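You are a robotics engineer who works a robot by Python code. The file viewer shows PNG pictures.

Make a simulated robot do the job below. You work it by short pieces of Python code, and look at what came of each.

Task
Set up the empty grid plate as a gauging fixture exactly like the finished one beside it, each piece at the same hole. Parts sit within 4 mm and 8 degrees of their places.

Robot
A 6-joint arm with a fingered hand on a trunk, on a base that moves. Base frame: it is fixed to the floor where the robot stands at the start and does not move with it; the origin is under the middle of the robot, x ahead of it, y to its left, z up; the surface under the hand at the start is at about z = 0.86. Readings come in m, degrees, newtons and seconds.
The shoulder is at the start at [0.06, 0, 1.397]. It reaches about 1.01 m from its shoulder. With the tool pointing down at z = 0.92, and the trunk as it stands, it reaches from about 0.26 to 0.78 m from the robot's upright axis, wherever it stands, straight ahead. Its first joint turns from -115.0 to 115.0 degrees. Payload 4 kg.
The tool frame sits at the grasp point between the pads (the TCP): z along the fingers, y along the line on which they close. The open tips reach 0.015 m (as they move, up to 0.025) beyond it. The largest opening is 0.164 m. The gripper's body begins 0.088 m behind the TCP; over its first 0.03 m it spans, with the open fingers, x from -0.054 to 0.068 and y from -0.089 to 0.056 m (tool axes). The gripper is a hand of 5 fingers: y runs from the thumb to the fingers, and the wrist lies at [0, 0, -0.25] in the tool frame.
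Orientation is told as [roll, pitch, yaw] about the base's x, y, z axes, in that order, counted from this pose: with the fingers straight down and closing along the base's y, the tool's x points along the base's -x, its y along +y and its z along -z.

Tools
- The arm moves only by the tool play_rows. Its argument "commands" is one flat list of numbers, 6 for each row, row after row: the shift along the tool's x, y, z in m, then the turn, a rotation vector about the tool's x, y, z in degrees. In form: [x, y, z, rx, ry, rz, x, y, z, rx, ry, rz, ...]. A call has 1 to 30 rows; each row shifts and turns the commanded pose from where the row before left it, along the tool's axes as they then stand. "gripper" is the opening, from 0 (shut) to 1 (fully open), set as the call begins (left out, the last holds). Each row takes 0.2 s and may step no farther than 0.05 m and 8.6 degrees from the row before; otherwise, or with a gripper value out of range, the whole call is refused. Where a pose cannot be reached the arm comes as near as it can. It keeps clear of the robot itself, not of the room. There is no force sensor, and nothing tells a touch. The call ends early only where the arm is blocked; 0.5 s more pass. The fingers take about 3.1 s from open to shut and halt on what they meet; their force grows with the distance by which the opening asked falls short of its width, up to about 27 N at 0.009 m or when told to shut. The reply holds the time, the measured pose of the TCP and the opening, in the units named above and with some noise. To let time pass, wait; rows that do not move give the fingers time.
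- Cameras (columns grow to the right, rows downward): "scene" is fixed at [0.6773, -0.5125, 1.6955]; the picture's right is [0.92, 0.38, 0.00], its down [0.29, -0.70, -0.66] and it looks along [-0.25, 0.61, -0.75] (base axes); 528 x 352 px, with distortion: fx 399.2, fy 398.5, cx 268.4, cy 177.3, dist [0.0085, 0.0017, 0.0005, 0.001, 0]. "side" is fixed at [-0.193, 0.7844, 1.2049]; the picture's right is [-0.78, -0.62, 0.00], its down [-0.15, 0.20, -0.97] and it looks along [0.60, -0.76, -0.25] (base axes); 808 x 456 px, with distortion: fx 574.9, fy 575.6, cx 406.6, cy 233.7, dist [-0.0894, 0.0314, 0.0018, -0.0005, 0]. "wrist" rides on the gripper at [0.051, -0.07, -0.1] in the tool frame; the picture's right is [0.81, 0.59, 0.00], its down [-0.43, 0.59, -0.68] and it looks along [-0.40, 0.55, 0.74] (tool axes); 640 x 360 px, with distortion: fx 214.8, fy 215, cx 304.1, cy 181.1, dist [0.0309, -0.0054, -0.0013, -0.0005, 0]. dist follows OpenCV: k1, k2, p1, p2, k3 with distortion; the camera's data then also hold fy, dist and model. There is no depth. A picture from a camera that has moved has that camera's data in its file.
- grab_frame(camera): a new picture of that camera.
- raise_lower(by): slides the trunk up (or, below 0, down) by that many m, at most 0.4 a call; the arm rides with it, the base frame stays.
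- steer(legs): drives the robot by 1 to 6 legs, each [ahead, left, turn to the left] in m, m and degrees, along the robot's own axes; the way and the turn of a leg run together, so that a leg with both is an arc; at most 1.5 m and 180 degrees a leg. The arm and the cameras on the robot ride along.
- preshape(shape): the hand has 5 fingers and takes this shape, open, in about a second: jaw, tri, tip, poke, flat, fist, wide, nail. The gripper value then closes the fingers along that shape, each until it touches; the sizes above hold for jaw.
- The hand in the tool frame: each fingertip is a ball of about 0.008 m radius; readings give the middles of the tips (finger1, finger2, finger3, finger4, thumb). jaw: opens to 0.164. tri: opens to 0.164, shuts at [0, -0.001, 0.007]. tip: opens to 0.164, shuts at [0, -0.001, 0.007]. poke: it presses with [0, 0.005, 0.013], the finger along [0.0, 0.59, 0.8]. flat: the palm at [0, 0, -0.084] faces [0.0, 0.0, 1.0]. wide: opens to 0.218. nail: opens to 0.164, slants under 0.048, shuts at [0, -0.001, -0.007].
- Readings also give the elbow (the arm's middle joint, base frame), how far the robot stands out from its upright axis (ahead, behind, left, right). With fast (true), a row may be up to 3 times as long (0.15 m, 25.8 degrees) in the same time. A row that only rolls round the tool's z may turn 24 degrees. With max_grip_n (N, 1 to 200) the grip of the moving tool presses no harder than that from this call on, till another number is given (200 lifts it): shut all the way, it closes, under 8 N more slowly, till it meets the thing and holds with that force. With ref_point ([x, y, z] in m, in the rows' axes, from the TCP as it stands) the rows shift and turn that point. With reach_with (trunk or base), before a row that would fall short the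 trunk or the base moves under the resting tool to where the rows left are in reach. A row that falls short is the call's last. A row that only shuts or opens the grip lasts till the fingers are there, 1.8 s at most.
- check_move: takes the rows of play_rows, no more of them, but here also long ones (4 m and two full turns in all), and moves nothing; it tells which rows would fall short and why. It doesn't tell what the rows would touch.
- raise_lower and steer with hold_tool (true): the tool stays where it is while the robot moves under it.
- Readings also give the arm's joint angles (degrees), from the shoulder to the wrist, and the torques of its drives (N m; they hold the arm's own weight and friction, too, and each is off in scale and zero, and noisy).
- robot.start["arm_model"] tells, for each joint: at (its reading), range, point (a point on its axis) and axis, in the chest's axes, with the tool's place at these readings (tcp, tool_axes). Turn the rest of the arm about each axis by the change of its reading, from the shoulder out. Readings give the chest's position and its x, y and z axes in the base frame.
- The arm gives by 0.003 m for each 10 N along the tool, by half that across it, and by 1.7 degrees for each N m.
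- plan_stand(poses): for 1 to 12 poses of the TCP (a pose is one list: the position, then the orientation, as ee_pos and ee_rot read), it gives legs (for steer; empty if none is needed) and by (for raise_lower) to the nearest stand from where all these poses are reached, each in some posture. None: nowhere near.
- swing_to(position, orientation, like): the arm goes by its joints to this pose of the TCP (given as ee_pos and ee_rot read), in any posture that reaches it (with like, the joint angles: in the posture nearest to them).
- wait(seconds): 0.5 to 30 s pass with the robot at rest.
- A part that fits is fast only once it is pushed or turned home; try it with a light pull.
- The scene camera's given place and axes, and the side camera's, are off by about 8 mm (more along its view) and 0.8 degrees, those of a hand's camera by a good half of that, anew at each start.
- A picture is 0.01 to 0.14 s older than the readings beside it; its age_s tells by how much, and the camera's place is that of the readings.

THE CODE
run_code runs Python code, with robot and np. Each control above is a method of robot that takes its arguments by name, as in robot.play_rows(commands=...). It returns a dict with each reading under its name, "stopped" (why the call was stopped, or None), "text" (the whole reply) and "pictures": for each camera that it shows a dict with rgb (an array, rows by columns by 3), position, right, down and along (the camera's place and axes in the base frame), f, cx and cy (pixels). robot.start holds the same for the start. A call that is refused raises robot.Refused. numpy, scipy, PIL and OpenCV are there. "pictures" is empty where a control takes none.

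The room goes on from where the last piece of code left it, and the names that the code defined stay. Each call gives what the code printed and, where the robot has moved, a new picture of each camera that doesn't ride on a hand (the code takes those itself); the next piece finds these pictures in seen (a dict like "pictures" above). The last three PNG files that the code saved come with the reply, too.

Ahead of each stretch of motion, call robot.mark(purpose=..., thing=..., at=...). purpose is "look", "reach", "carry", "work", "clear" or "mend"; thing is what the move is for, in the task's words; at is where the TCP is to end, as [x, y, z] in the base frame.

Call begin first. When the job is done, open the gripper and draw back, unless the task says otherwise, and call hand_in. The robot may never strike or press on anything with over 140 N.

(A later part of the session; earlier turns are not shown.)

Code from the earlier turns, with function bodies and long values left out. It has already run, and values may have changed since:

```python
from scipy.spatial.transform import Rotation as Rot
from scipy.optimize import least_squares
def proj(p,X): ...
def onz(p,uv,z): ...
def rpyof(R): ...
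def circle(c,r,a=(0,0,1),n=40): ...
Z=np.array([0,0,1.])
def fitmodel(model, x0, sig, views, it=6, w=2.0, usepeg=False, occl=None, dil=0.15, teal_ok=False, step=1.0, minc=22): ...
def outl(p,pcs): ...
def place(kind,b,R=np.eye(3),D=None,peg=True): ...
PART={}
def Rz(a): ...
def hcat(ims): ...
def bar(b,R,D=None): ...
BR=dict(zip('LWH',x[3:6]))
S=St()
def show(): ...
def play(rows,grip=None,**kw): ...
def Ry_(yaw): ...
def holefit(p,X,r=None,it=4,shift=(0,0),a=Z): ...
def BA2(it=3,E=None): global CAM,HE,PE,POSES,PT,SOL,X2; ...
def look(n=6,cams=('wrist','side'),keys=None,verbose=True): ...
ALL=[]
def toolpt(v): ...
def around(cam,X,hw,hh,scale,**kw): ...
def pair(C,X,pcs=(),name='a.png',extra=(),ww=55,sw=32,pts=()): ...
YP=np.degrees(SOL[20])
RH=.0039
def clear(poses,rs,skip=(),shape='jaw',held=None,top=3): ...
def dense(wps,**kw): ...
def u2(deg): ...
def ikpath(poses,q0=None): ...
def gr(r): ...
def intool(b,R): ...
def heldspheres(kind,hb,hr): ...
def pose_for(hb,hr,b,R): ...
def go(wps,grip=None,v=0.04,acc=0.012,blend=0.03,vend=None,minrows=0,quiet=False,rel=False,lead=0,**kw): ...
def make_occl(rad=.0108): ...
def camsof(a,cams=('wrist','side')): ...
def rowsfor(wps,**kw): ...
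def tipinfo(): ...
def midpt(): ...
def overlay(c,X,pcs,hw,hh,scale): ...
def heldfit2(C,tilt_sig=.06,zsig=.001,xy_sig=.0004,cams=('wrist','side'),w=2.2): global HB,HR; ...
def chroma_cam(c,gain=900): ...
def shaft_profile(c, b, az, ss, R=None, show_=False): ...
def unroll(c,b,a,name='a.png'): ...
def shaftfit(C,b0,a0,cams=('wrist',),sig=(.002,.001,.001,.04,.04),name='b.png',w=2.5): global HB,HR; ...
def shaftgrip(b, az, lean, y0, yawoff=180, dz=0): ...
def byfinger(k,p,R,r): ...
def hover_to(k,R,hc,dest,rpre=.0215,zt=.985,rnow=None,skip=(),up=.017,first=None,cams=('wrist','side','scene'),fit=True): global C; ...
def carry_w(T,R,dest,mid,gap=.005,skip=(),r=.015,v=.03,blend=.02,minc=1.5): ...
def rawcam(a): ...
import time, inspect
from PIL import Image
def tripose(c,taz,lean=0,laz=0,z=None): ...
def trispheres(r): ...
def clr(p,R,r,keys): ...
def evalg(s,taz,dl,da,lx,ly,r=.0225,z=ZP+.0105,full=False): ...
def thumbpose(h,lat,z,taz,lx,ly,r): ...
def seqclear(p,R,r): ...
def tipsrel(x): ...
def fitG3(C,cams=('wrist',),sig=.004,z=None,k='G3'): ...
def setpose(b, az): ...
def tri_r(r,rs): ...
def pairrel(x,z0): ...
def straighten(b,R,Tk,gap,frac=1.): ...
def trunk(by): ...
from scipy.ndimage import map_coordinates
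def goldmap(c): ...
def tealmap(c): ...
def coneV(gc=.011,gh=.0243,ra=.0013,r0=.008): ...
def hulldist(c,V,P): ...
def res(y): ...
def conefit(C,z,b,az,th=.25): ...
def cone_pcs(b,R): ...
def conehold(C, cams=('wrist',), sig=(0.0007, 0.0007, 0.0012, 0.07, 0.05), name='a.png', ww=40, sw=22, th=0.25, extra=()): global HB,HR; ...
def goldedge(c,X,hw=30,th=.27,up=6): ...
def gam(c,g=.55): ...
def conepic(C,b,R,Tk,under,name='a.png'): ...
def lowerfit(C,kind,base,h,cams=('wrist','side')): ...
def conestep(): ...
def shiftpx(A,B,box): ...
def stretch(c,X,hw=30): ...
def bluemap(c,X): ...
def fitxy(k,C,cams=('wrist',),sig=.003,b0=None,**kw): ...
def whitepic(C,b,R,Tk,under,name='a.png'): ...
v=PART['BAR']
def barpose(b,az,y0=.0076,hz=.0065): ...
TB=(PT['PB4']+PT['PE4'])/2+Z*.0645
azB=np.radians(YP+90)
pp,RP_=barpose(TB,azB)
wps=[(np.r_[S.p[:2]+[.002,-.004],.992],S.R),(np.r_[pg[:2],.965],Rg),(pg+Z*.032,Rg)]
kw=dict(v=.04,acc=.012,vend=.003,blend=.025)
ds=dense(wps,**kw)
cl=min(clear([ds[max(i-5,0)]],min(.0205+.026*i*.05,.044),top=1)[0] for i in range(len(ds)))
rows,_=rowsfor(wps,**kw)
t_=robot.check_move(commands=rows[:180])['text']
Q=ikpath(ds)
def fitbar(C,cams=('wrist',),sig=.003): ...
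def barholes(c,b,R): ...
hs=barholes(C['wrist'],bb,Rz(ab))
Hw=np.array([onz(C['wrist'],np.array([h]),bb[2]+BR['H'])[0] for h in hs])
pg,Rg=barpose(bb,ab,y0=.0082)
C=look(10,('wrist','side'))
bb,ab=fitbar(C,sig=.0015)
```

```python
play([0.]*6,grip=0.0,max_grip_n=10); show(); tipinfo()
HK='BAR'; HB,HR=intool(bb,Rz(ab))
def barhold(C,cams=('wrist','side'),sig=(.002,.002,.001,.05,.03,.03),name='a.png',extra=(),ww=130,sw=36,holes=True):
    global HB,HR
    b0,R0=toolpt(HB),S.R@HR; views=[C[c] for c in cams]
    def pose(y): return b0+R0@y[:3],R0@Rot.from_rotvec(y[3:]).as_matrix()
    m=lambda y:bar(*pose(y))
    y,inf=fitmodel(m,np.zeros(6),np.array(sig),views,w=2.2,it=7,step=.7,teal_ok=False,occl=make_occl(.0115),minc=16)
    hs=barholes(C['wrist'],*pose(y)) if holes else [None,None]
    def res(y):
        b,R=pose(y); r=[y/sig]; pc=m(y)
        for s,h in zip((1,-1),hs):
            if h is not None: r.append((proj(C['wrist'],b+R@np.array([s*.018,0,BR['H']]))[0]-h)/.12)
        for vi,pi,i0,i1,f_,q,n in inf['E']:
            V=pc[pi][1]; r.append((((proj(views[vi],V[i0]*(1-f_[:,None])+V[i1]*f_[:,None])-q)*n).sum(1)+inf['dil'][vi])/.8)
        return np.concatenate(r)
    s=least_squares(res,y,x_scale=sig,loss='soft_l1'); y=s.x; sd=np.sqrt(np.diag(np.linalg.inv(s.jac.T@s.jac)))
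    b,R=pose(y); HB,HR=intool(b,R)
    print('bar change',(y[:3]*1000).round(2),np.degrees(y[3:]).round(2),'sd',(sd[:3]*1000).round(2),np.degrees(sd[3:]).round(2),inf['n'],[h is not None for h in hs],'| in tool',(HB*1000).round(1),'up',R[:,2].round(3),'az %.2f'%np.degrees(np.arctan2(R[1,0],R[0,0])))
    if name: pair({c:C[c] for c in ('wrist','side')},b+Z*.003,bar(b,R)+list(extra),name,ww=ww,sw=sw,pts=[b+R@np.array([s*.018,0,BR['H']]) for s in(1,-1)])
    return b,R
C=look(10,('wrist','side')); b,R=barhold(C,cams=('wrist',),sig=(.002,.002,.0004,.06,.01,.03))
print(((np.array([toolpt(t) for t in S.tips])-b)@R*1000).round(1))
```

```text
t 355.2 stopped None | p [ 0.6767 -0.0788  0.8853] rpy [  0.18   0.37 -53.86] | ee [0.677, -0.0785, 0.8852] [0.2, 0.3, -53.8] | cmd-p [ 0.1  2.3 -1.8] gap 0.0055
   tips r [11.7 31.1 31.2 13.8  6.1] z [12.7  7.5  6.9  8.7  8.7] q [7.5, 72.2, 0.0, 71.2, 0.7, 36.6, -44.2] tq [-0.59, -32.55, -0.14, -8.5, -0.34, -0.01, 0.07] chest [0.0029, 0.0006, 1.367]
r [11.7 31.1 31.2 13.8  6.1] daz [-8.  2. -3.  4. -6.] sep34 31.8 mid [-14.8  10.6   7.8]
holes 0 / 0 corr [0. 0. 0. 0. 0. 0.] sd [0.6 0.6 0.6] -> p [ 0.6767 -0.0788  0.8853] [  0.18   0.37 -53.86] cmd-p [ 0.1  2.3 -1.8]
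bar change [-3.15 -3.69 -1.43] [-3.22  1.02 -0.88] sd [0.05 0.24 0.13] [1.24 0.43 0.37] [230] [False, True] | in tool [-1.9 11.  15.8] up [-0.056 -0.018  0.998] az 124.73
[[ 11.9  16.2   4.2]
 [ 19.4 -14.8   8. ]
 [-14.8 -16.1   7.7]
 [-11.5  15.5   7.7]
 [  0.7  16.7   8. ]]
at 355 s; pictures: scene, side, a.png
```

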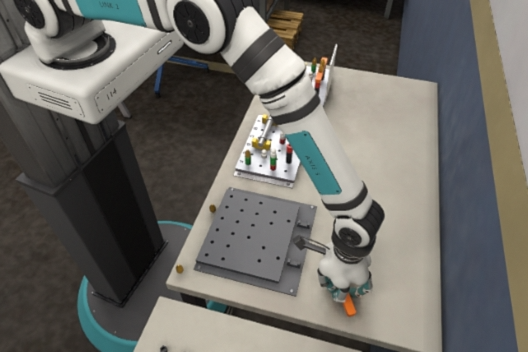

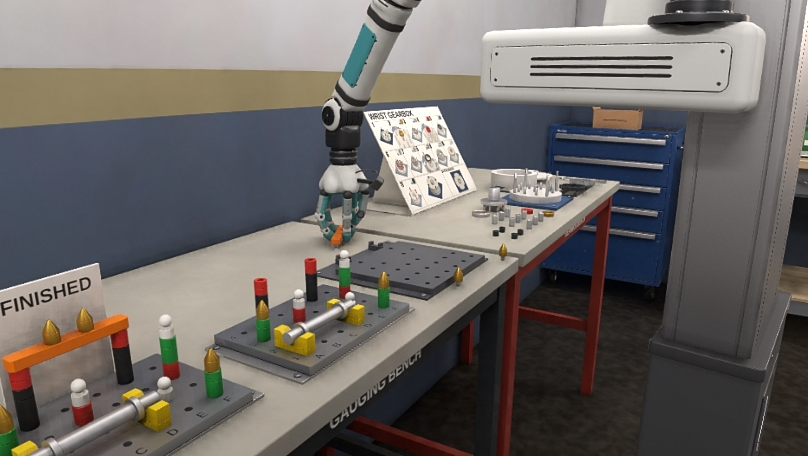

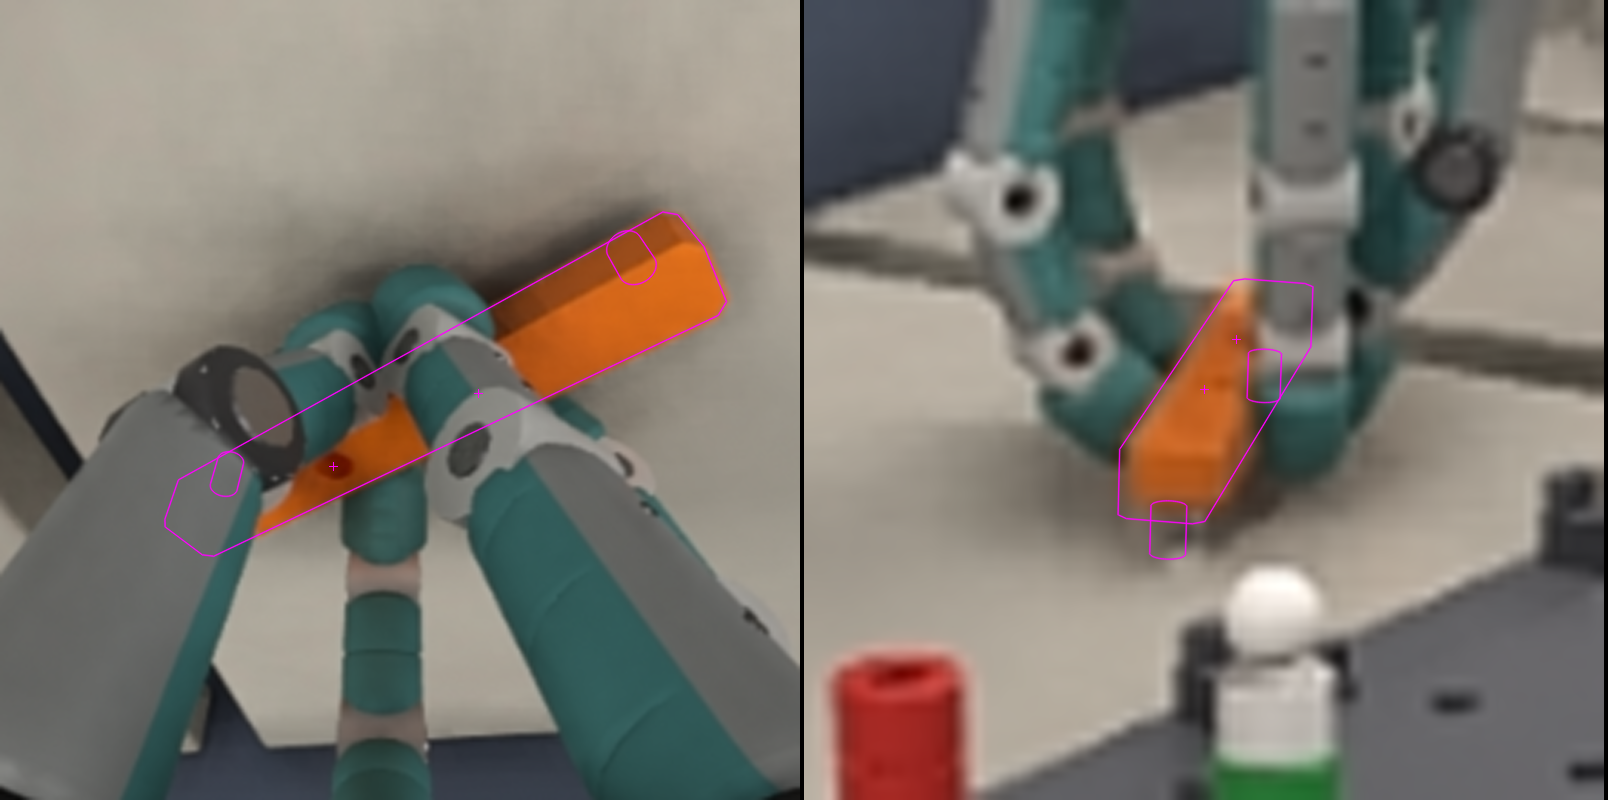

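```python
HB,HR=intool(np.r_[b[:2]-u2(np.degrees(ab)-90)*.001,.871],Rz(np.arctan2(R[1,0],R[0,0])))
pp,RP_=pose_for(HB,HR,TB+Z*(.0095+.007),Rz(azB)); print(pp,rpyof(RP_))
wps=[(S.p+Z*.045,S.R),(np.r_[pp[:2]+[.012,-.008],1.0],RP_),(pp+Z*.014,RP_),(pp,RP_)]; kw=dict(v=.035,acc=.008,vend=.003,blend=.02)
ds=dense(wps,**kw); rs_=np.hypot(*S.tips[:,:2].T); cl=clear(ds[4:],rs_,skip=['BAR'],held=heldspheres('bar',HB,HR),top=6); print(len(ds)//4,cl)
rows,_=rowsfor(wps,**kw); t_=robot.check_move(commands=rows[:180])['text']; print(t_[:40]); assert cl[0][0]>3 and t_.startswith('every row')
robot.mark(purpose='carry',thing='orange bar onto the columns at B4 and E4',at=[float(a) for a in pp-Z*.0165])
go(wps,**kw); tipinfo()
C=look(14,('wrist','side','scene'))
cols=place('red',PART['R4']['b'],peg=False)+place('red',PART['R2']['b'],peg=False)
b,R=barhold(C,sig=(.002,.002,.002,.06,.03,.03),extra=cols,sw=44)
```

```text
Traceback (most recent call last):
  File "code237", line 1, in <module>
    HB,HR=intool(np.r_[b[:2]-u2(np.degrees(ab)-90)*.001,.871],Rz(np.arctan2(R[1,0],R[0,0])))
                       ~~~~~^~~~~~~~~~~~~~~~~~~~~~~~~~~
ValueError: operands could not be broadcast together with shapes (2,) (3,)
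at 355 s; pictures: none, as the robot has not moved
```

```python
HB,HR=intool(np.r_[(b-u2(np.degrees(ab)-90)*.001)[:2],.871],Rz(np.arctan2(R[1,0],R[0,0])))
pp,RP_=pose_for(HB,HR,TB+Z*(.0095+.007),Rz(azB)); print(HB,pp,rpyof(RP_))
wps=[(S.p+Z*.045,S.R),(np.r_[pp[:2]+[.012,-.008],1.0],RP_),(pp+Z*.014,RP_),(pp,RP_)]; kw=dict(v=.035,acc=.008,vend=.003,blend=.02)
ds=dense(wps,**kw); rs_=np.hypot(*S.tips[:,:2].T); cl=clear(ds[4:],rs_,skip=['BAR'],held=heldspheres('bar',HB,HR),top=6); print(len(ds)//4,cl)
rows,_=rowsfor(wps,**kw); t_=robot.check_move(commands=rows[:180])['text']; print(t_[:40]); assert cl[0][0]>3 and t_.startswith('every row')
robot.mark(purpose='carry',thing='orange bar onto the columns at B4 and E4',at=[float(a) for a in pp-Z*.0165])
go(wps,**kw); tipinfo()
C=look(14,('wrist','side','scene'))
cols=place('red',PART['R4']['b'],peg=False)+place('red',PART['R2']['b'],peg=False)
b,R=barhold(C,sig=(.002,.002,.002,.06,.03,.03),extra=cols,sw=44)
```

```text
[-0.00185989  0.00998537  0.01431714] [0.4234375  0.28504877 0.97223239] [  0.176771     0.37177431 -80.53715295]
20 [(6.9, 'R2', 'held', 75), (6.9, 'R4', 'held', 75), (11.8, 'bench', 'held', 0), (26.9, 'K1', 'held', 75), (26.9, 'K2', 'held', 75), (36.5, 'W3', 'held', 75)]
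every row is in reach
fingertips at the 
t 359.7 stopped None | p [0.4232 0.2862 0.9721] rpy [  0.33   0.5  -80.5 ] | ee [0.4224, 0.2868, 0.9714] [0.3, 0.5, -80.5] | cmd-p [ 1.   1.4 -0.4] gap 0.0064
   tips r [10.4 29.2 28.  12.1  3.4] z [11.6  7.1  6.3  8.5  6.4] q [-38.0, 45.5, 0.0, 114.0, 0.9, 19.9, 27.6] tq [-0.12, -26.3, -0.12, -5.74, -0.36, 0.15, -0.04] chest [0.0017, 0.0022, 1.3666]
r [10.4 29.2 28.  12.1  3.4] daz [-8.  6. -4.  4.  0.] sep34 28.6 mid [-13.1   9.6   7.4]
holes 29 / 29 corr [ 0.3 -0.3 -0.8 -0.6  0.4  0.8] sd [0.09 0.05 0.11] -> p [0.4235 0.2859 0.9712] [  0.3    0.47 -80.45] cmd-p [0.7 1.7 0.4]
bar change [-0.76 -0.76  0.54] [-2.96  1.72  0.77] sd [0.05 0.22 0.15] [1.18 0.22 0.2 ] [212, 97] [False, True] | in tool [-2.6 10.7 13.8] up [-0.057  0.02   0.998] az 98.86
at 360 s; pictures: scene, side, a.png
```

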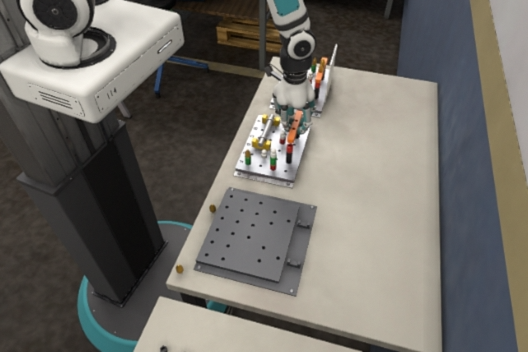

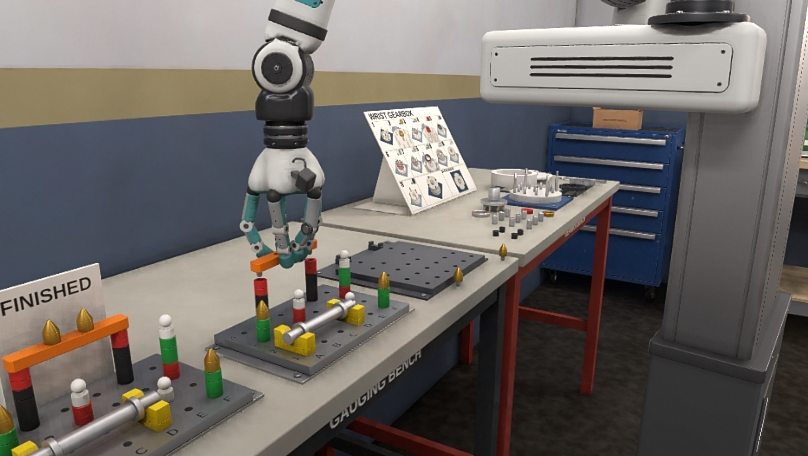

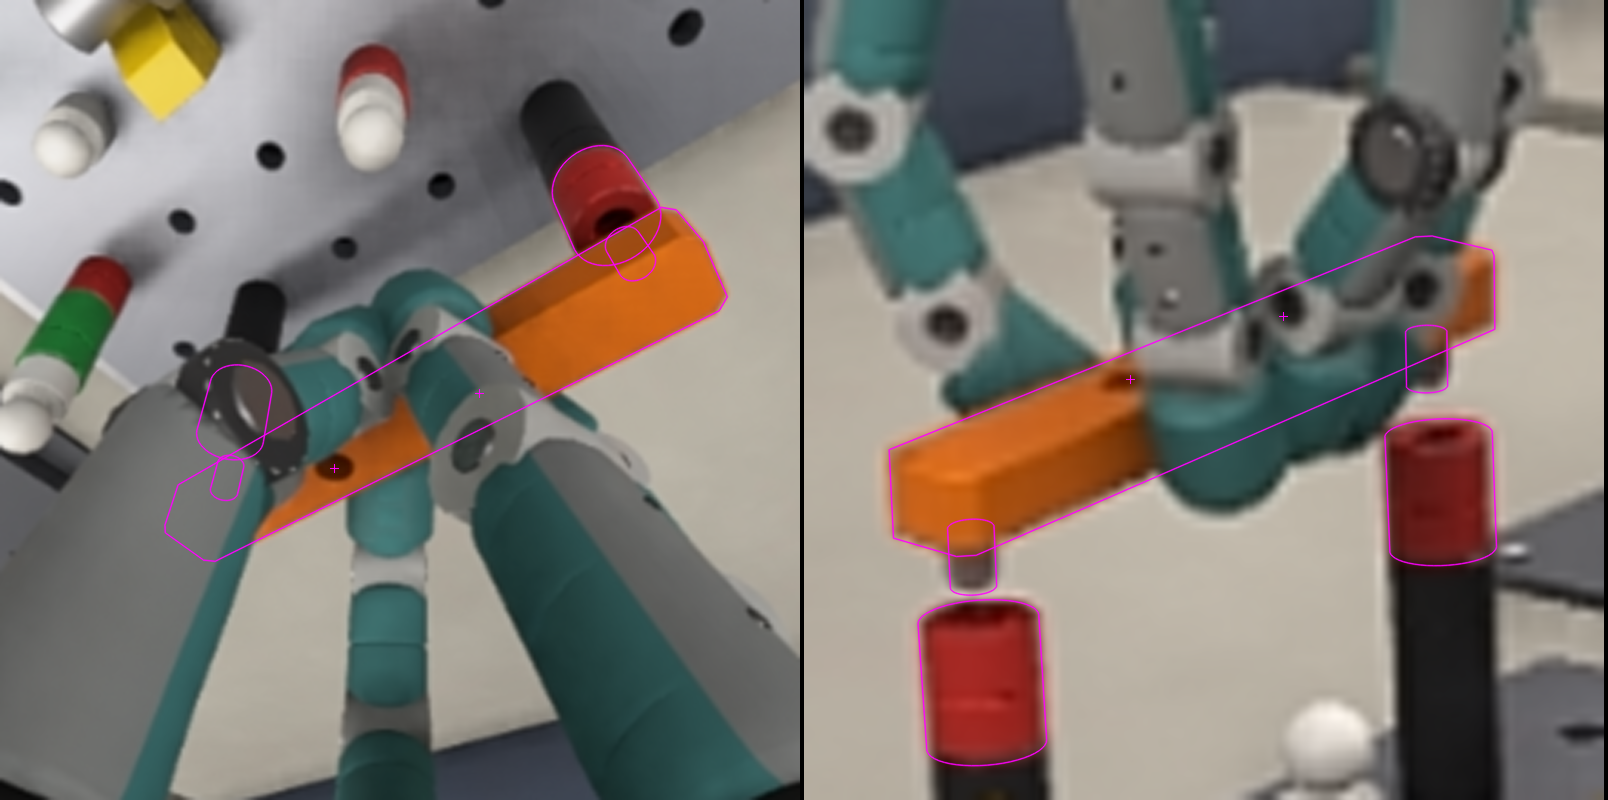

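```python
def edgepts(c,A,B,n=24,w=2.0,sign=0,chan=0,occl=None):
    # sub-pixel points of the strongest step across the projected segment A-B
    im=np.asarray(c['rgb'],float)[...,chan]; out=[]
    for f in np.linspace(0,1,n):
        X=A+(B-A)*f; q=proj(c,X)[0]; t=proj(c,X+(B-A)*.01)[0]-q; t/=np.linalg.norm(t); nn=np.array([-t[1],t[0]]); s=np.arange(-w-1,w+1.01,.1)
        pr=np.mean([map_coordinates(im,[(q+t*k)[1]+nn[1]*s,(q+t*k)[0]+nn[0]*s],order=3,mode='nearest') for k in(-.5,.5)],0); g=np.gradient(pr); g=np.abs(g) if sign==0 else g*sign
        g[:10]=0; g[-10:]=0; j=g.argmax()
        if g[j]>.6 and 10<j<len(s)-11: out.append((f,q+nn*s[j],nn))
    return out
def pegcentre(c,X,hw=5):
    # column of the dark peg against the light bench at the height of X
    q=proj(c,X)[0]; im=np.asarray(c['rgb'],float).mean(2); xs=q[0]+np.arange(-hw,hw+.01,.1)
    pr=map_coordinates(im,[np.full(len(xs),q[1]),xs],order=3); bg=np.median(np.r_[pr[:8],pr[-8:]]); d=bg-pr; th=d.max()*.4; i=np.where(d>th)[0]
    return np.array([(xs[i[0]]+xs[i[-1]])/2,q[1]]),xs[i[-1]]-xs[i[0]]
def barfine(C,name='a.png',usepegs=True):
    global HB,HR
    b0,R0=toolpt(HB),S.R@HR; views=[C['wrist'],C['side']]; sig=np.array([.002,.002,.002,.06,.03,.03])
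    def pose(y): return b0+R0@y[:3],R0@Rot.from_rotvec(y[3:]).as_matrix()
    m=lambda y:bar(*pose(y))
    y,inf=fitmodel(m,np.zeros(6),sig,views,w=1.6,it=4,step=.7,teal_ok=False,occl=make_occl(.0115),minc=16)
    b,R=pose(y); hs=barholes(C['wrist'],b,R)
    sy=np.sign((C['wrist']['position']-b)@R[:,1]); sx=np.sign((C['wrist']['position']-b)@R[:,0])
    A_,B_=np.array([sx*.030,sy*BR['W'],BR['H']]),np.array([sx*.056,sy*BR['W'],BR['H']]); ep=edgepts(C['wrist'],b+R@A_,b+R@B_)
    pk=[]
    if usepegs:
        for s in (1,-1):
            Xl=np.array([s*.054,0,-.0078]); q,wd=pegcentre(C['side'],b+R@Xl); pk.append((Xl,q)); print('peg',s,(q-proj(C['side'],b+R@Xl)[0]).round(2),'width',round(wd,1))
    def res(y):
        b,R=pose(y); r=[y/sig]; pc=m(y)
        for s,h in zip((1,-1),hs):
            if h is not None: r.append((proj(C['wrist'],b+R@np.array([s*.018,0,BR['H']]))[0]-h)/.12)
        r.append(np.array([(proj(C['wrist'],b+R@(A_+(B_-A_)*f))[0]-q)@nn for f,q,nn in ep])/.5)
        for Xl,q in pk: r.append([(proj(C['side'],b+R@Xl)[0][0]-q[0])/.1])
        for vi,pi,i0,i1,f_,q,n in inf['E']:
            V=pc[pi][1]; r.append((((proj(views[vi],V[i0]*(1-f_[:,None])+V[i1]*f_[:,None])-q)*n).sum(1)+inf['dil'][vi])/.8)
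        return np.concatenate(r)
    s=least_squares(res,y,x_scale=sig,loss='soft_l1'); y=s.x; sd=np.sqrt(np.diag(np.linalg.inv(s.jac.T@s.jac)))
    b,R=pose(y); HB,HR=intool(b,R)
    print('bar change',(y[:3]*1000).round(2),np.degrees(y[3:]).round(2),'sd',(sd[:3]*1000).round(2),np.degrees(sd[3:]).round(2),inf['n'],len(ep),'| up (plate)',np.degrees(R[:,2]@Rz(np.radians(YP)))[:2].round(1),'az %.2f'%np.degrees(np.arctan2(R[1,0],R[0,0])))
    tips=np.array([b+R@np.array([s*.054,0,-.0095]) for s in(1,-1)]); print('peg tips - holes (B4,E4; base axes)',((tips-HT)*1000).round(2).tolist())
    if name:
        pcs=bar(b,R)+cols; ci=[circle(h,RH) for h in HT]
        Image.fromarray(hcat([around(gam(C['wrist'],.8),HT[0]+Z*.012,36,36,600/72,lines=outl(C['wrist'],pcs)+ci,pts=[tips[0]])]+[around(C['side'],h+Z*.006,14,14,600/28,lines=outl(C['side'],pcs)+ci,pts=[t]) for h,t in zip(HT,tips)])).save(name)
    return b,R,tips-HT
HT=[]; cols=[]
for k in ('R4','R2'):
    y,inf=fitmodel(lambda y:place('red',np.r_[y,PART[k]['b'][2]]),PART[k]['b'][:2],[.001,.001],[C['wrist'],C['side'],C['scene']],w=1.6,step=.6,it=6,teal_ok=False,occl=make_occl(.0115),minc=14)
    print(k,((y-PART[k]['b'][:2])*1000).round(2),inf['n'],(inf['sd']*1000).round(2)); HT.append(np.r_[y,PART[k]['b'][2]+.02]); cols+=place('red',np.r_[y,PART[k]['b'][2]],peg=False)
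HT=np.array(HT); print(np.linalg.norm(HT[0]-HT[1]))
b,R,e=barfine(C)
```

```text
R4 [-0.14 -0.24] [126, 88, 2] [0.04 0.02]
R2 [0.69 0.  ] [0, 77, 45] [0.15 0.14]
0.10778956981892322
peg 1 [-0.35  0.  ] width 5.3
peg -1 [-1.7  0. ] width 6.6
bar change [ 0.04 -0.49 -0.14] [-2.97 -0.45  0.48] sd [0.05 0.15 0.14] [0.77 0.22 0.17] [249, 112] 4 | up (plate) [-6.   1.1] az 99.37
peg tips - holes (B4,E4; base axes) [[1.35, 0.41, 5.34], [2.97, 0.48, 7.66]]
at 360 s; pictures: a.png
```

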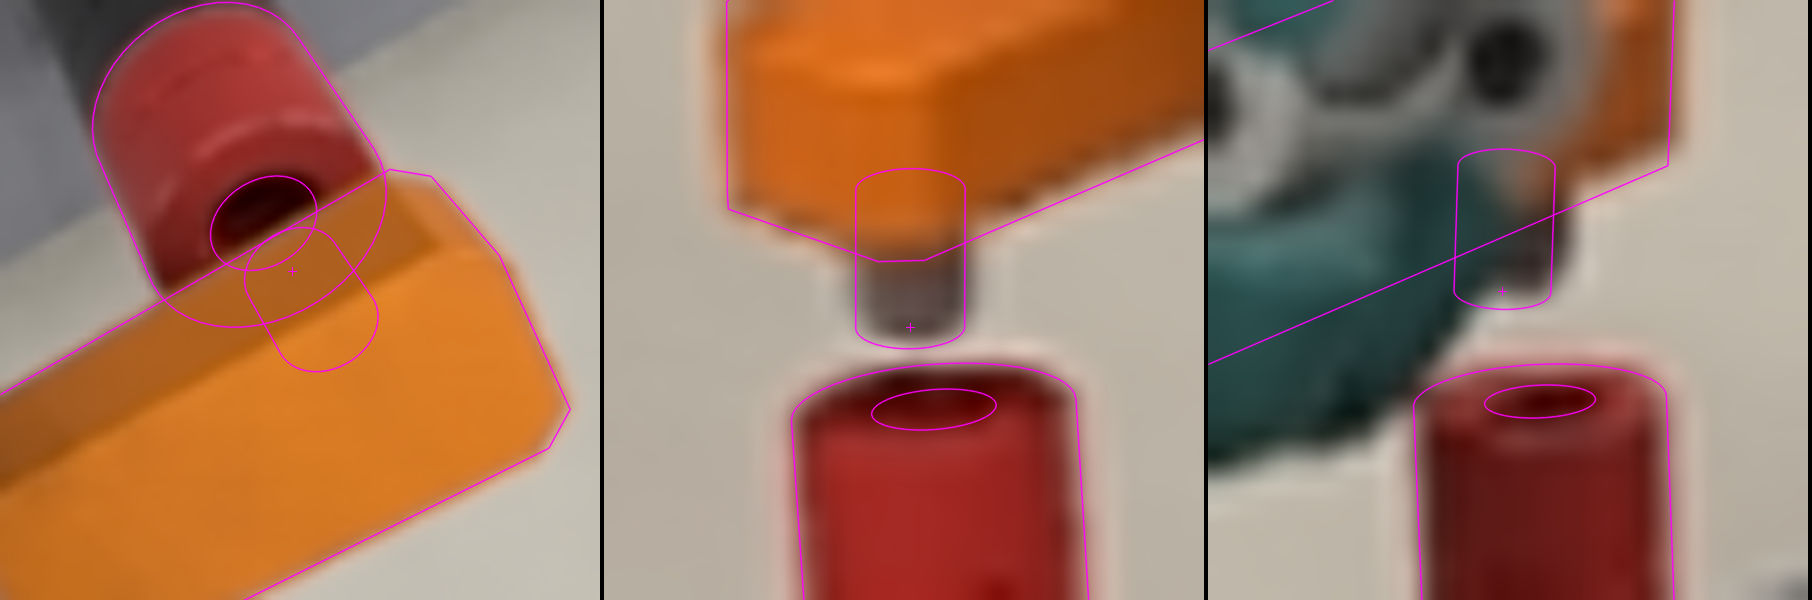

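```python
def pegcentre(c,X,hw=5,right=False):
    q=proj(c,X)[0]; im=np.asarray(c['rgb'],float).mean(2); xs=q[0]+np.arange(-hw,hw+.01,.05)
    pr=map_coordinates(im,[np.full(len(xs),q[1]),xs],order=3); bg=np.median(pr[-12:]); lo=np.median(pr[np.abs(xs-q[0]-.5)<1.]); i=np.where(pr<(bg+lo)/2)[0]
    half=.0034*c['f']/((X-c['position'])@np.asarray(c['along'])) if 'f' in c else 2.3
    if right: return np.array([xs[i[-1]]-half-PEGD[0],q[1]]),2*half
    PEGD[0]=(xs[i[-1]]-xs[i[0]])/2-half
    return np.array([(xs[i[0]]+xs[i[-1]])/2,q[1]]),xs[i[-1]]-xs[i[0]]
PEGD=[0.]
src=inspect.getsource(barfine).replace("pegcentre(C['side'],b+R@Xl)","pegcentre(C['side'],b+R@Xl,right=(s==-1))").replace("-.0078","-.0066").replace("ep=edgepts(C['wrist'],b+R@A_,b+R@B_)","ep=edgepts(C['wrist'],b+R@A_,b+R@B_,w=2.5,chan=0)")
exec(src); exec(inspect.getsource(edgepts).replace('g[j]>.6','g[j]>.8*0+.35'))
print(C['side'].keys())
HB,HR=intool(toolpt(HB),Rz(np.radians(98.8)))
for i in range(3): b,R,e=barfine(C)
print(PEGD)
```

```text
dict_keys(['position', 'right', 'down', 'along', 'f', 'cx', 'cy', 'fy', 'dist', 'model', 'age_s', 'rgb'])
peg 1 [-0.33  0.  ] width 5.4
peg -1 [-0.37  0.  ] width 4.5
bar change [-0.1   0.41  0.56] [-7.46  1.82  0.11] sd [0.06 0.16 0.17] [0.37 0.22 0.18] [249, 113] 24 | up (plate) [-7.5  1.7] az 98.79
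peg tips - holes (B4,E4; base axes) [[1.75, 0.25, 5.38], [2.28, 0.17, 8.81]]
peg 1 [-0.3  0. ] width 5.4
peg -1 [-0.29  0.  ] width 4.5
bar change [-0.01 -0.02  0.01] [-0.04  0.03  0.  ] sd [0.06 0.14 0.19] [0.37 0.23 0.16] [250, 113] 24 | up (plate) [-7.5  1.7] az 98.79
peg tips - holes (B4,E4; base axes) [[1.77, 0.24, 5.36], [2.3, 0.17, 8.85]]
peg 1 [-0.3  0. ] width 5.4
peg -1 [-0.29  0.  ] width 4.5
bar change [-0.    0.01  0.02] [ 0.03  0.02 -0.01] sd [0.06 0.15 0.19] [0.37 0.23 0.17] [250, 112] 24 | up (plate) [-7.5  1.8] az 98.78
peg tips - holes (B4,E4; base axes) [[1.76, 0.24, 5.36], [2.27, 0.16, 8.88]]
[np.float64(0.19100403342785732)]
at 360 s; pictures: a.png
```

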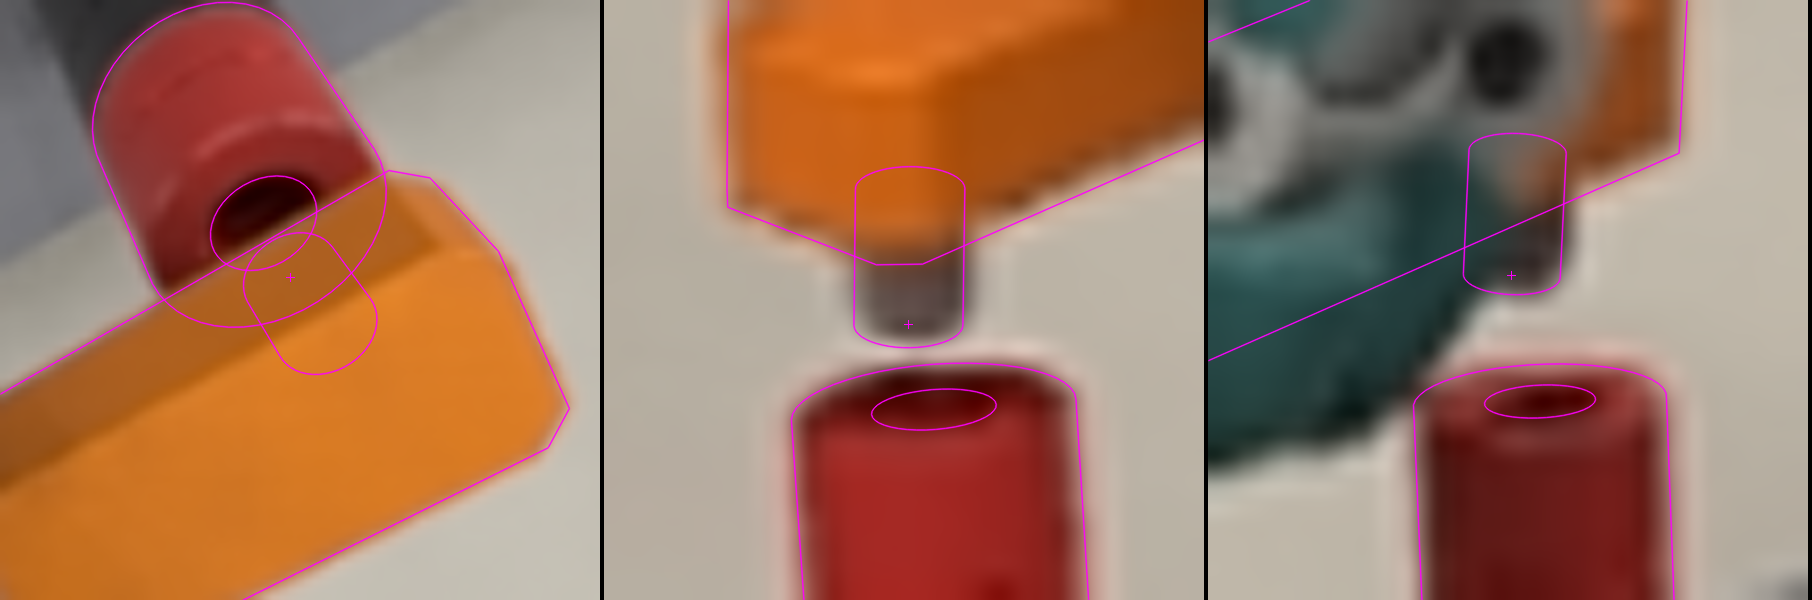

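```python
def section_edges(c,b,R,x0,x1):
    sy=np.sign((c['position']-b)@R[:,1]); o=[]
    for yy,zz,ch in ((sy,0,0),(sy,1,0),(-sy,1,0)):
        A_,B_=np.array([x0,yy*BR['W'],zz*BR['H']]),np.array([x1,yy*BR['W'],zz*BR['H']])
        cc=c
        if not(yy==sy and zz==1):
            im=np.asarray(c['rgb'],float); cc=dict(c); cc['rgb']=np.repeat((im[...,0]-im[...,2])[...,None],3,2)
        ep=edgepts(cc,b+R@A_,b+R@B_,w=2.5,n=16)
        o.append(np.median([(q-proj(c,b+R@(A_+(B_-A_)*f))[0])@nn for f,q,nn in ep]).round(2) if ep else None)
    return o
for i,nm in ((-4,'hover'),(-3,'astride')):
    c=camsof(ALL[i],('wrist',))['wrist']; v=PART['BAR']; print(nm,ALL[i]['pose'][0].round(3),section_edges(c,v['b'],Rz(v['az']),-.005,.02),section_edges(c,v['b'],Rz(v['az']),-.04,-.01))
sx=np.sign((C['wrist']['position']-b)@R[:,0]); print('now',section_edges(C['wrist'],b,R,.028*sx,.045*sx))
for dr in (3,6):
    R3=R@Rot.from_rotvec([np.radians(dr),0,0]).as_matrix(); b3=b+R[:,2]*.0065-R3[:,2]*.0065; print('roll +',dr,section_edges(C['wrist'],b3,R3,.028*sx,.045*sx))
pcs=bar(b,R); Ed=[np.array([b+R@np.array([x_,yy*BR['W'],zz*BR['H']]) for x_ in np.linspace(-.0617,.0617,20)]) for yy in(1,-1) for zz in (0,1)]
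Image.fromarray(hcat([around(gam(C['wrist'],.8),b+R[:,0]*.045*sx+Z*.007,36,36,900/72,lines=Ed),around(C['side'],b+R[:,0]*.05*sx+Z*.004,16,16,900/32,lines=Ed+outl(C['side'],pcs))])).save('a.png')
```

```text
hover [ 0.677 -0.078  0.917] [np.float64(0.2), np.float64(-1.1), np.float64(0.4)] [np.float64(0.1), np.float64(-1.25), np.float64(0.3)]
astride [ 0.677 -0.079  0.884] [np.float64(0.1), np.float64(-1.6), np.float64(0.15)] [np.float64(0.1), np.float64(-1.5), np.float64(0.1)]
now [np.float64(0.2), np.float64(-0.15), np.float64(0.3)]
roll + 3 [np.float64(0.4), np.float64(-1.1), np.float64(0.3)]
roll + 6 [np.float64(0.5), np.float64(-2.1), np.float64(0.3)]
at 360 s; pictures: a.png
```

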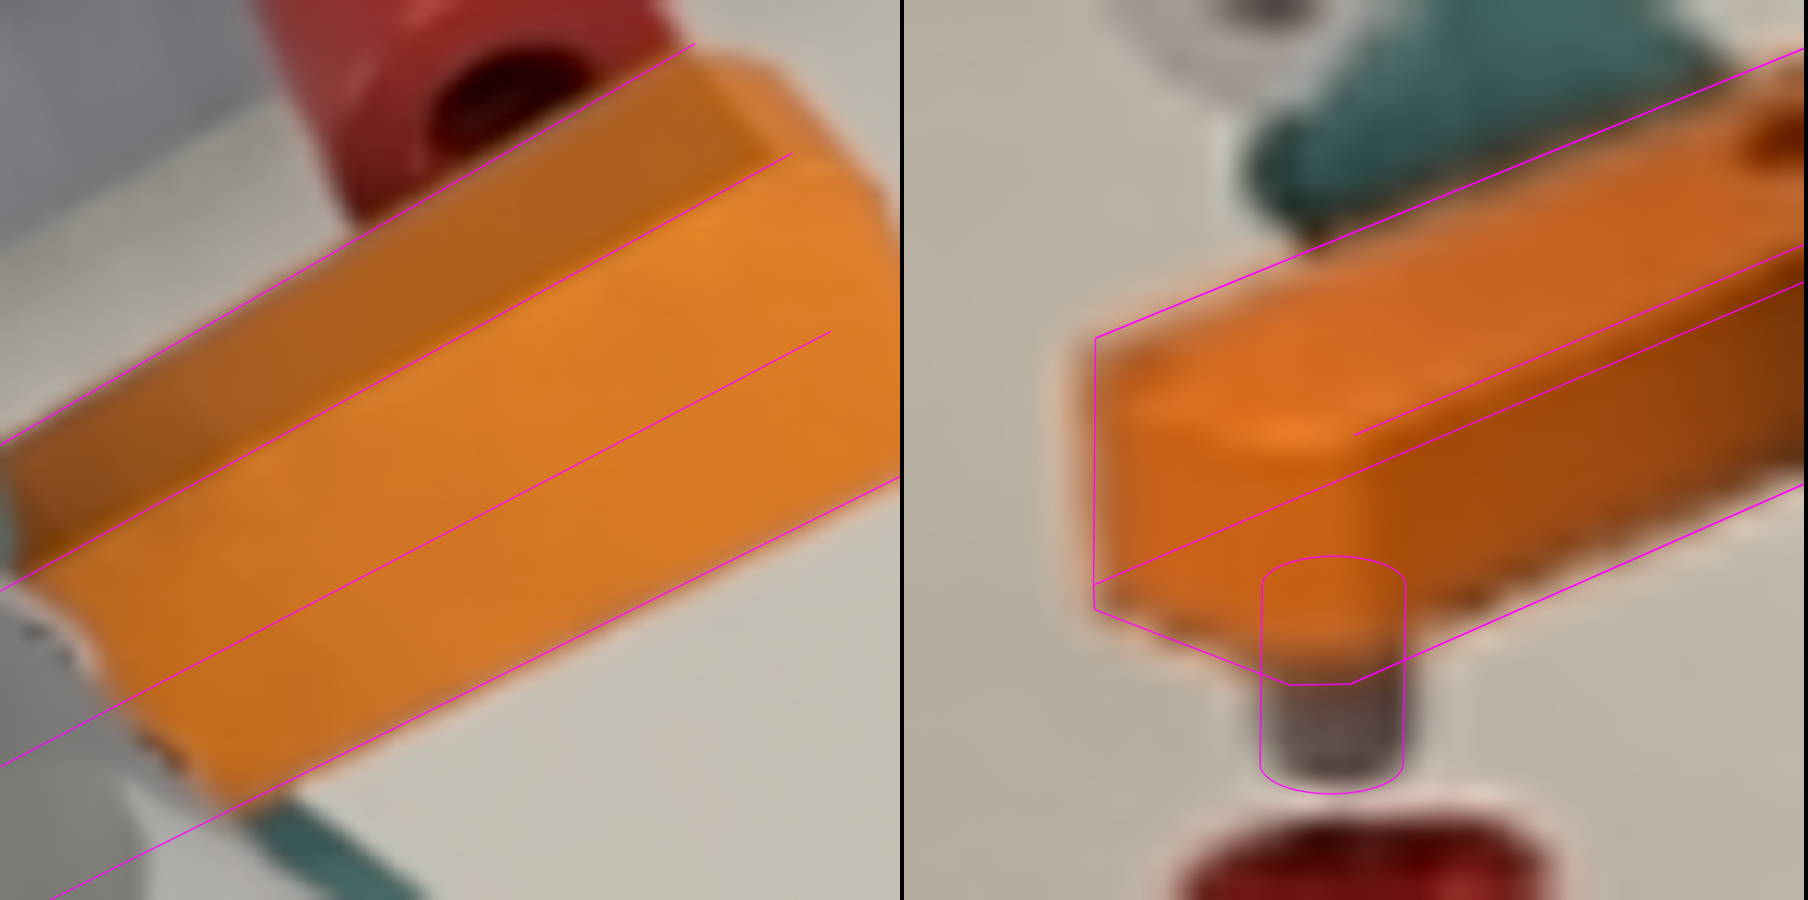

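```python
c=camsof(ALL[-3],('wrist',))['wrist']; v=PART['BAR']; BR0=dict(BR); Rv_=Rz(v['az'])
def sec(dy,H,W):
    BR.update(H=H,W=W); bb_=np.r_[(v['b']+Rv_[:,1]*dy)[:2],.8707]; return np.array(section_edges(c,bb_,Rv_,-.012,.018),float)
y=np.array([0,.012,.0086])
for i in range(3):
    r0=sec(*y); J=np.array([(sec(*(y+d))-r0)/.0004 for d in np.eye(3)*.0004]).T; y=y-np.linalg.solve(J,r0); print(r0,(y*1000).round(2))
BR.update(H=float(y[1]),W=float(y[2]))
exec(inspect.getsource(pegcentre).replace("lo=np.median","bgl=np.median(pr[:12]); bg=bg if right else bgl+(bg-bgl)*(xs-xs[0])/(xs[-1]-xs[0]); lo=np.median")) if False else None
def pegcentre(c,X,hw=6,right=False):
    q=proj(c,X)[0]; im=np.asarray(c['rgb'],float).mean(2); xs=q[0]+np.arange(-hw,hw+.01,.05)
    pr=map_coordinates(im,[np.full(len(xs),q[1]),xs],order=3); g=np.gradient(pr); half=.0034*c['f']/((X-c['position'])@np.asarray(c['along']))
    xr=xs[np.where(xs>q[0],g,-9).argmax()]; xl=xs[np.where(xs<q[0],g,9).argmin()]
    if right: return np.array([xr-half-PEGD[0],q[1]]),2*half
    PEGD[0]=(xr-xl)/2-half; return np.array([(xl+xr)/2,q[1]]),xr-xl
for i in range(3): b,R,e=barfine(C)
```

```text
[0.7 0.  1.1] [-0.93 11.42  9.06]
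[ 0.1 -0.1  0.1] [-1.1  11.21  9.16]
[0.   0.   0.05] [-1.12 11.21  9.18]
peg 1 [0.32 0.  ] width 5.5
peg -1 [0.64 0.  ] width 4.5
bar change [0.16 0.02 0.74] [ 4.45  0.07 -0.03] sd [0.05 0.09 0.14] [0.34 0.18 0.12] [219, 107] 24 | up (plate) [-3.   1.9] az 98.74
peg tips - holes (B4,E4; base axes) [[0.93, 0.27, 5.95], [1.37, 0.19, 9.61]]
peg 1 [0.3 0. ] width 5.5
peg -1 [0.66 0.  ] width 4.5
bar change [-0.    0.03  0.03] [ 0.04  0.02 -0.02] sd [0.05 0.1  0.13] [0.34 0.17 0.13] [219, 108] 24 | up (plate) [-3.   1.9] az 98.72
peg tips - holes (B4,E4; base axes) [[0.91, 0.27, 5.96], [1.31, 0.18, 9.65]]
peg 1 [0.3 0. ] width 5.5
peg -1 [0.66 0.  ] width 4.5
bar change [0. 0. 0.] [ 0.   -0.01  0.01] sd [0.05 0.1  0.13] [0.34 0.17 0.13] [219, 109] 24 | up (plate) [-3.   1.9] az 98.73
peg tips - holes (B4,E4; base axes) [[0.9, 0.27, 5.97], [1.32, 0.18, 9.64]]
at 360 s; pictures: a.png
```

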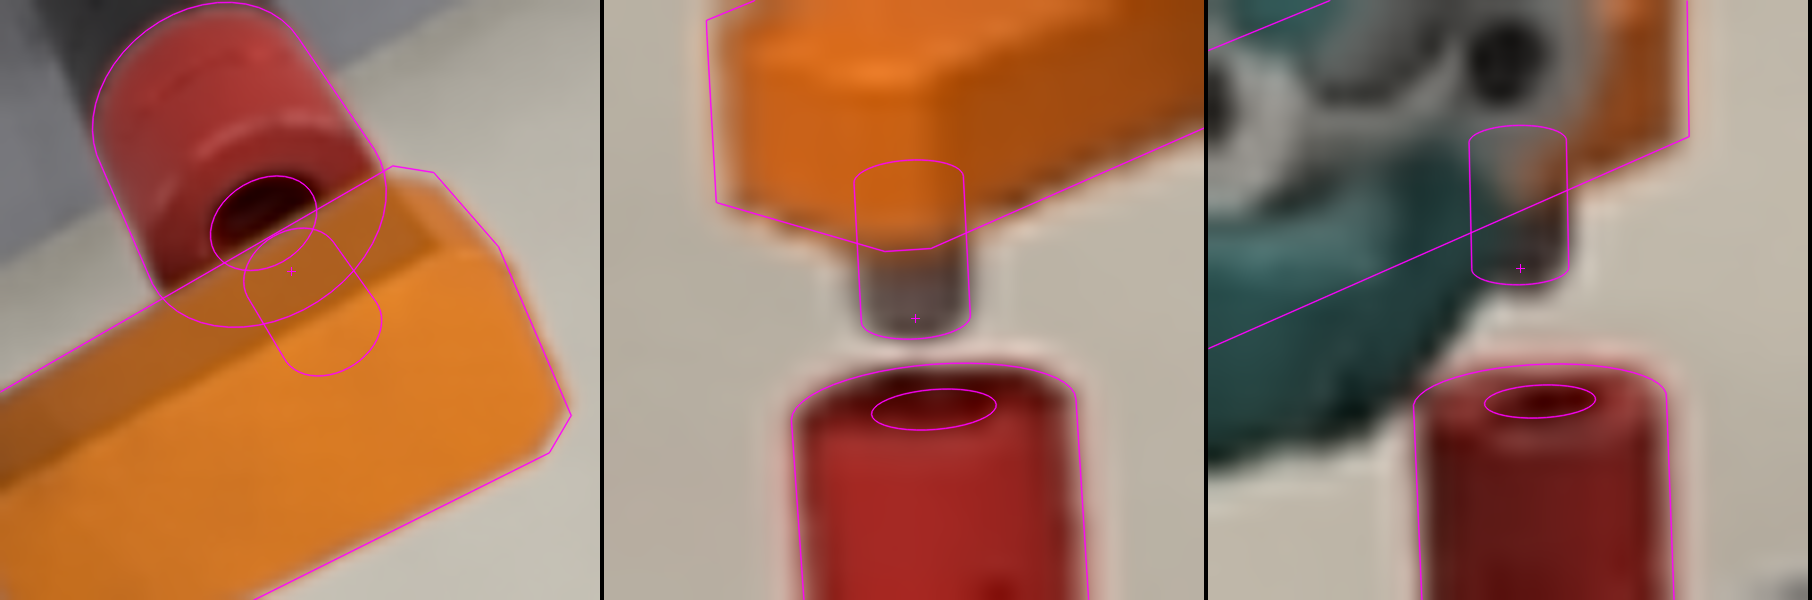

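```python
BR.update(H=.0116,W=.0090); b,R,e=barfine(C,name=None)
azT=np.arctan2(*(HT[0]-HT[1])[1::-1]); print(np.degrees(azT))
p2,R2=pose_for(HB,HR,HT.mean(0)+Z*(.0095+.0032),Rz(azT)); print(((p2-S.p)*1000).round(1),rpyof(R2).round(1))
go([(p2,R2)],v=.003,acc=.002,minrows=3,rel=True); tipinfo()
C=look(14,('wrist','side'))
for i in range(2): b,R,e=barfine(C)
```

```text
peg 1 [0.1 0. ] width 5.5
peg -1 [0.41 0.  ] width 4.5
bar change [-0.03 -0.06 -0.26] [-0.87 -0.04  0.03] sd [0.05 0.09 0.11] [0.31 0.16 0.11] [221, 113] 24 | up (plate) [-3.9  1.9] az 98.76
peg tips - holes (B4,E4; base axes) [[1.09, 0.26, 5.76], [1.56, 0.18, 9.36]]
98.51608821527276
[ 0.3 -0.7 -3.6] [ -3.5   2.4 -80.9]
t 360.8 stopped None | p [0.4227 0.2856 0.9672] rpy [ -3.52   2.51 -81.07] | ee [0.4234, 0.2862, 0.9671] [-3.5, 2.6, -81.1] | cmd-p [1.8 1.3 0.9] gap 0.0064
   tips r [10.4 29.1 28.  12.1  3.4] z [11.6  6.9  6.3  8.5  6.4] q [-35.9, 46.9, 0.0, 111.7, 9.7, 23.6, 17.9] tq [-0.06, -27.22, 0.07, -5.72, -0.35, 0.13, 0.13] chest [0.0018, 0.0022, 1.3666]
r [10.4 29.1 28.  12.1  3.4] daz [-8.  5. -4.  4.  0.] sep34 28.6 mid [-13.1   9.6   7.4]
holes 28 / 28 corr [ 1.5 -0.4  0.3 -2.2  0.7  2.9] sd [0.08 0.05 0.11] -> p [0.4242 0.2852 0.9675] [ -3.58   2.39 -80.91] cmd-p [0.3 1.6 0.6]
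peg 1 [0.45 0.  ] width 5.9
peg -1 [0.51 0.  ] width 4.5
bar change [ 0.01  0.05 -0.02] [-0.03  0.02  0.05] sd [0.05 0.09 0.11] [0.32 0.17 0.12] [225, 102] 24 | up (plate) [0.  0.1] az 98.52
peg tips - holes (B4,E4; base axes) [[0.35, 0.09, 2.93], [0.38, -0.12, 3.04]]
peg 1 [0.45 0.  ] width 5.9
peg -1 [0.51 0.  ] width 4.5
bar change [ 0. -0.  0.] [ 0. -0.  0.] sd [0.05 0.09 0.11] [0.32 0.17 0.12] [224, 102] 24 | up (plate) [0.  0.1] az 98.52
peg tips - holes (B4,E4; base axes) [[0.35, 0.09, 2.93], [0.38, -0.12, 3.04]]
at 361 s; pictures: scene, side, a.png
```

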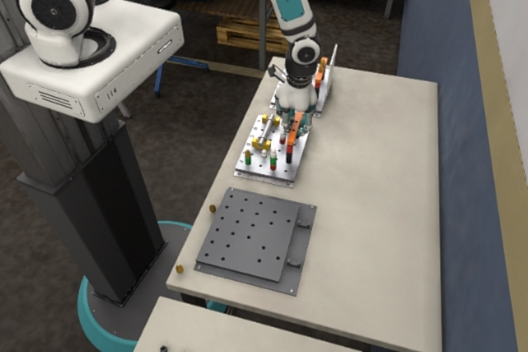

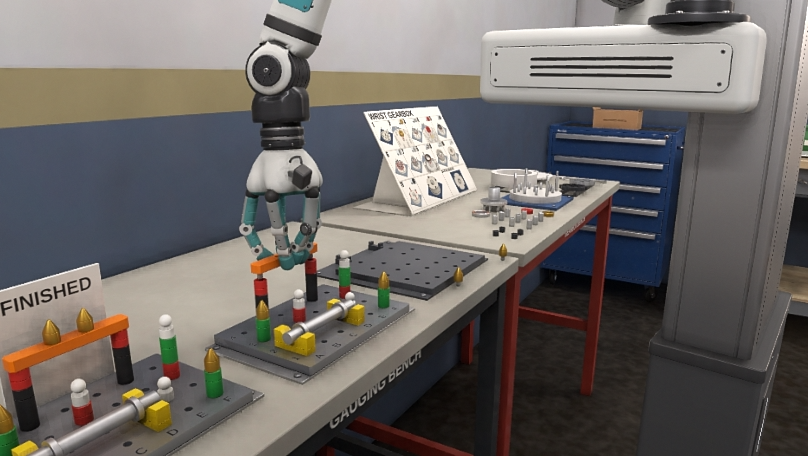

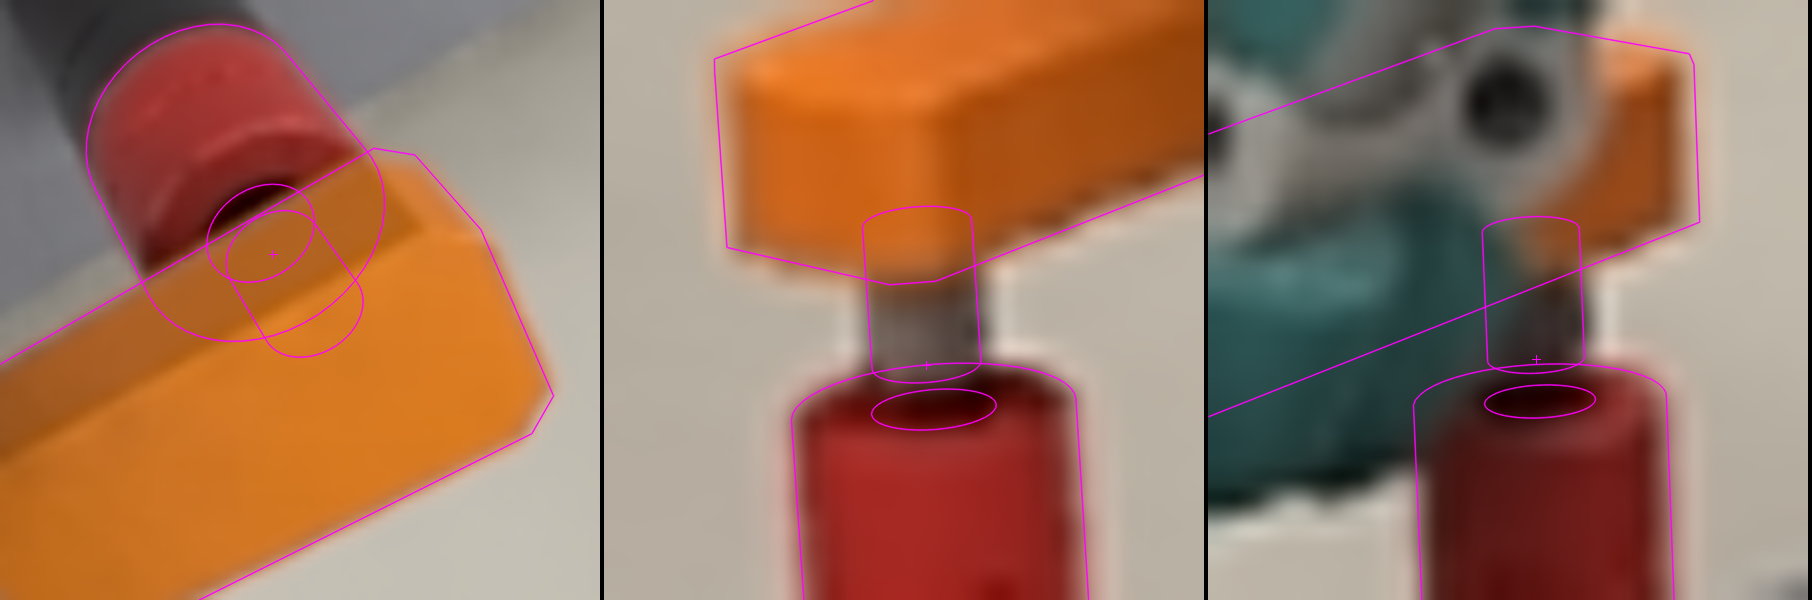

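```python
robot.mark(purpose='work',thing='seat the orange bar on the columns at B4 and E4',at=[float(a) for a in S.p-Z*.0125])
trunk(-.0055); tipinfo()
C=look(14,('wrist','side'))
for i in range(2): b,R,e=barfine(C,usepegs=False)
```

```text
t 361.5 stopped None | p [0.4225 0.2856 0.9611] rpy [ -3.49   2.54 -81.01] | ee [0.4227, 0.2858, 0.9598] [-3.5, 2.6, -81.0] | cmd-p [2.  1.2 1.5] gap 0.0064
   tips r [10.4 29.1 28.  12.1  3.4] z [11.6  6.9  6.3  8.5  6.4] q [-36.0, 46.6, 0.0, 111.9, 9.6, 23.7, 18.0] tq [-0.22, -25.97, -0.05, -6.29, -0.29, 0.14, -0.02] chest [0.0022, 0.0029, 1.3578]
r [10.4 29.1 28.  12.1  3.4] daz [-8.  5. -4.  4.  0.] sep34 28.6 mid [-13.1   9.6   7.4]
holes 28 / 28 corr [ 1.2 -0.2  0.9 -1.   1.   1.6] sd [0.08 0.05 0.11] -> p [0.4237 0.2854 0.962 ] [ -3.56   2.49 -80.92] cmd-p [0.8 1.4 0.6]
bar change [ 0.   -0.07 -0.04] [ 0.03 -0.36  0.06] sd [0.05 0.11 0.12] [0.35 0.2  0.15] [223, 102] 24 | up (plate) [ 0.  -0.4] az 98.57
peg tips - holes (B4,E4; base axes) [[-0.13, 0.38, -2.19], [-0.0, 0.19, -2.95]]
bar change [ 0.   -0.02 -0.02] [-0.06 -0.01  0.  ] sd [0.05 0.11 0.13] [0.35 0.2  0.15] [224, 104] 24 | up (plate) [-0.  -0.4] az 98.57
peg tips - holes (B4,E4; base axes) [[-0.11, 0.39, -2.19], [0.02, 0.2, -2.98]]
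at 362 s; pictures: scene, side, a.png
```

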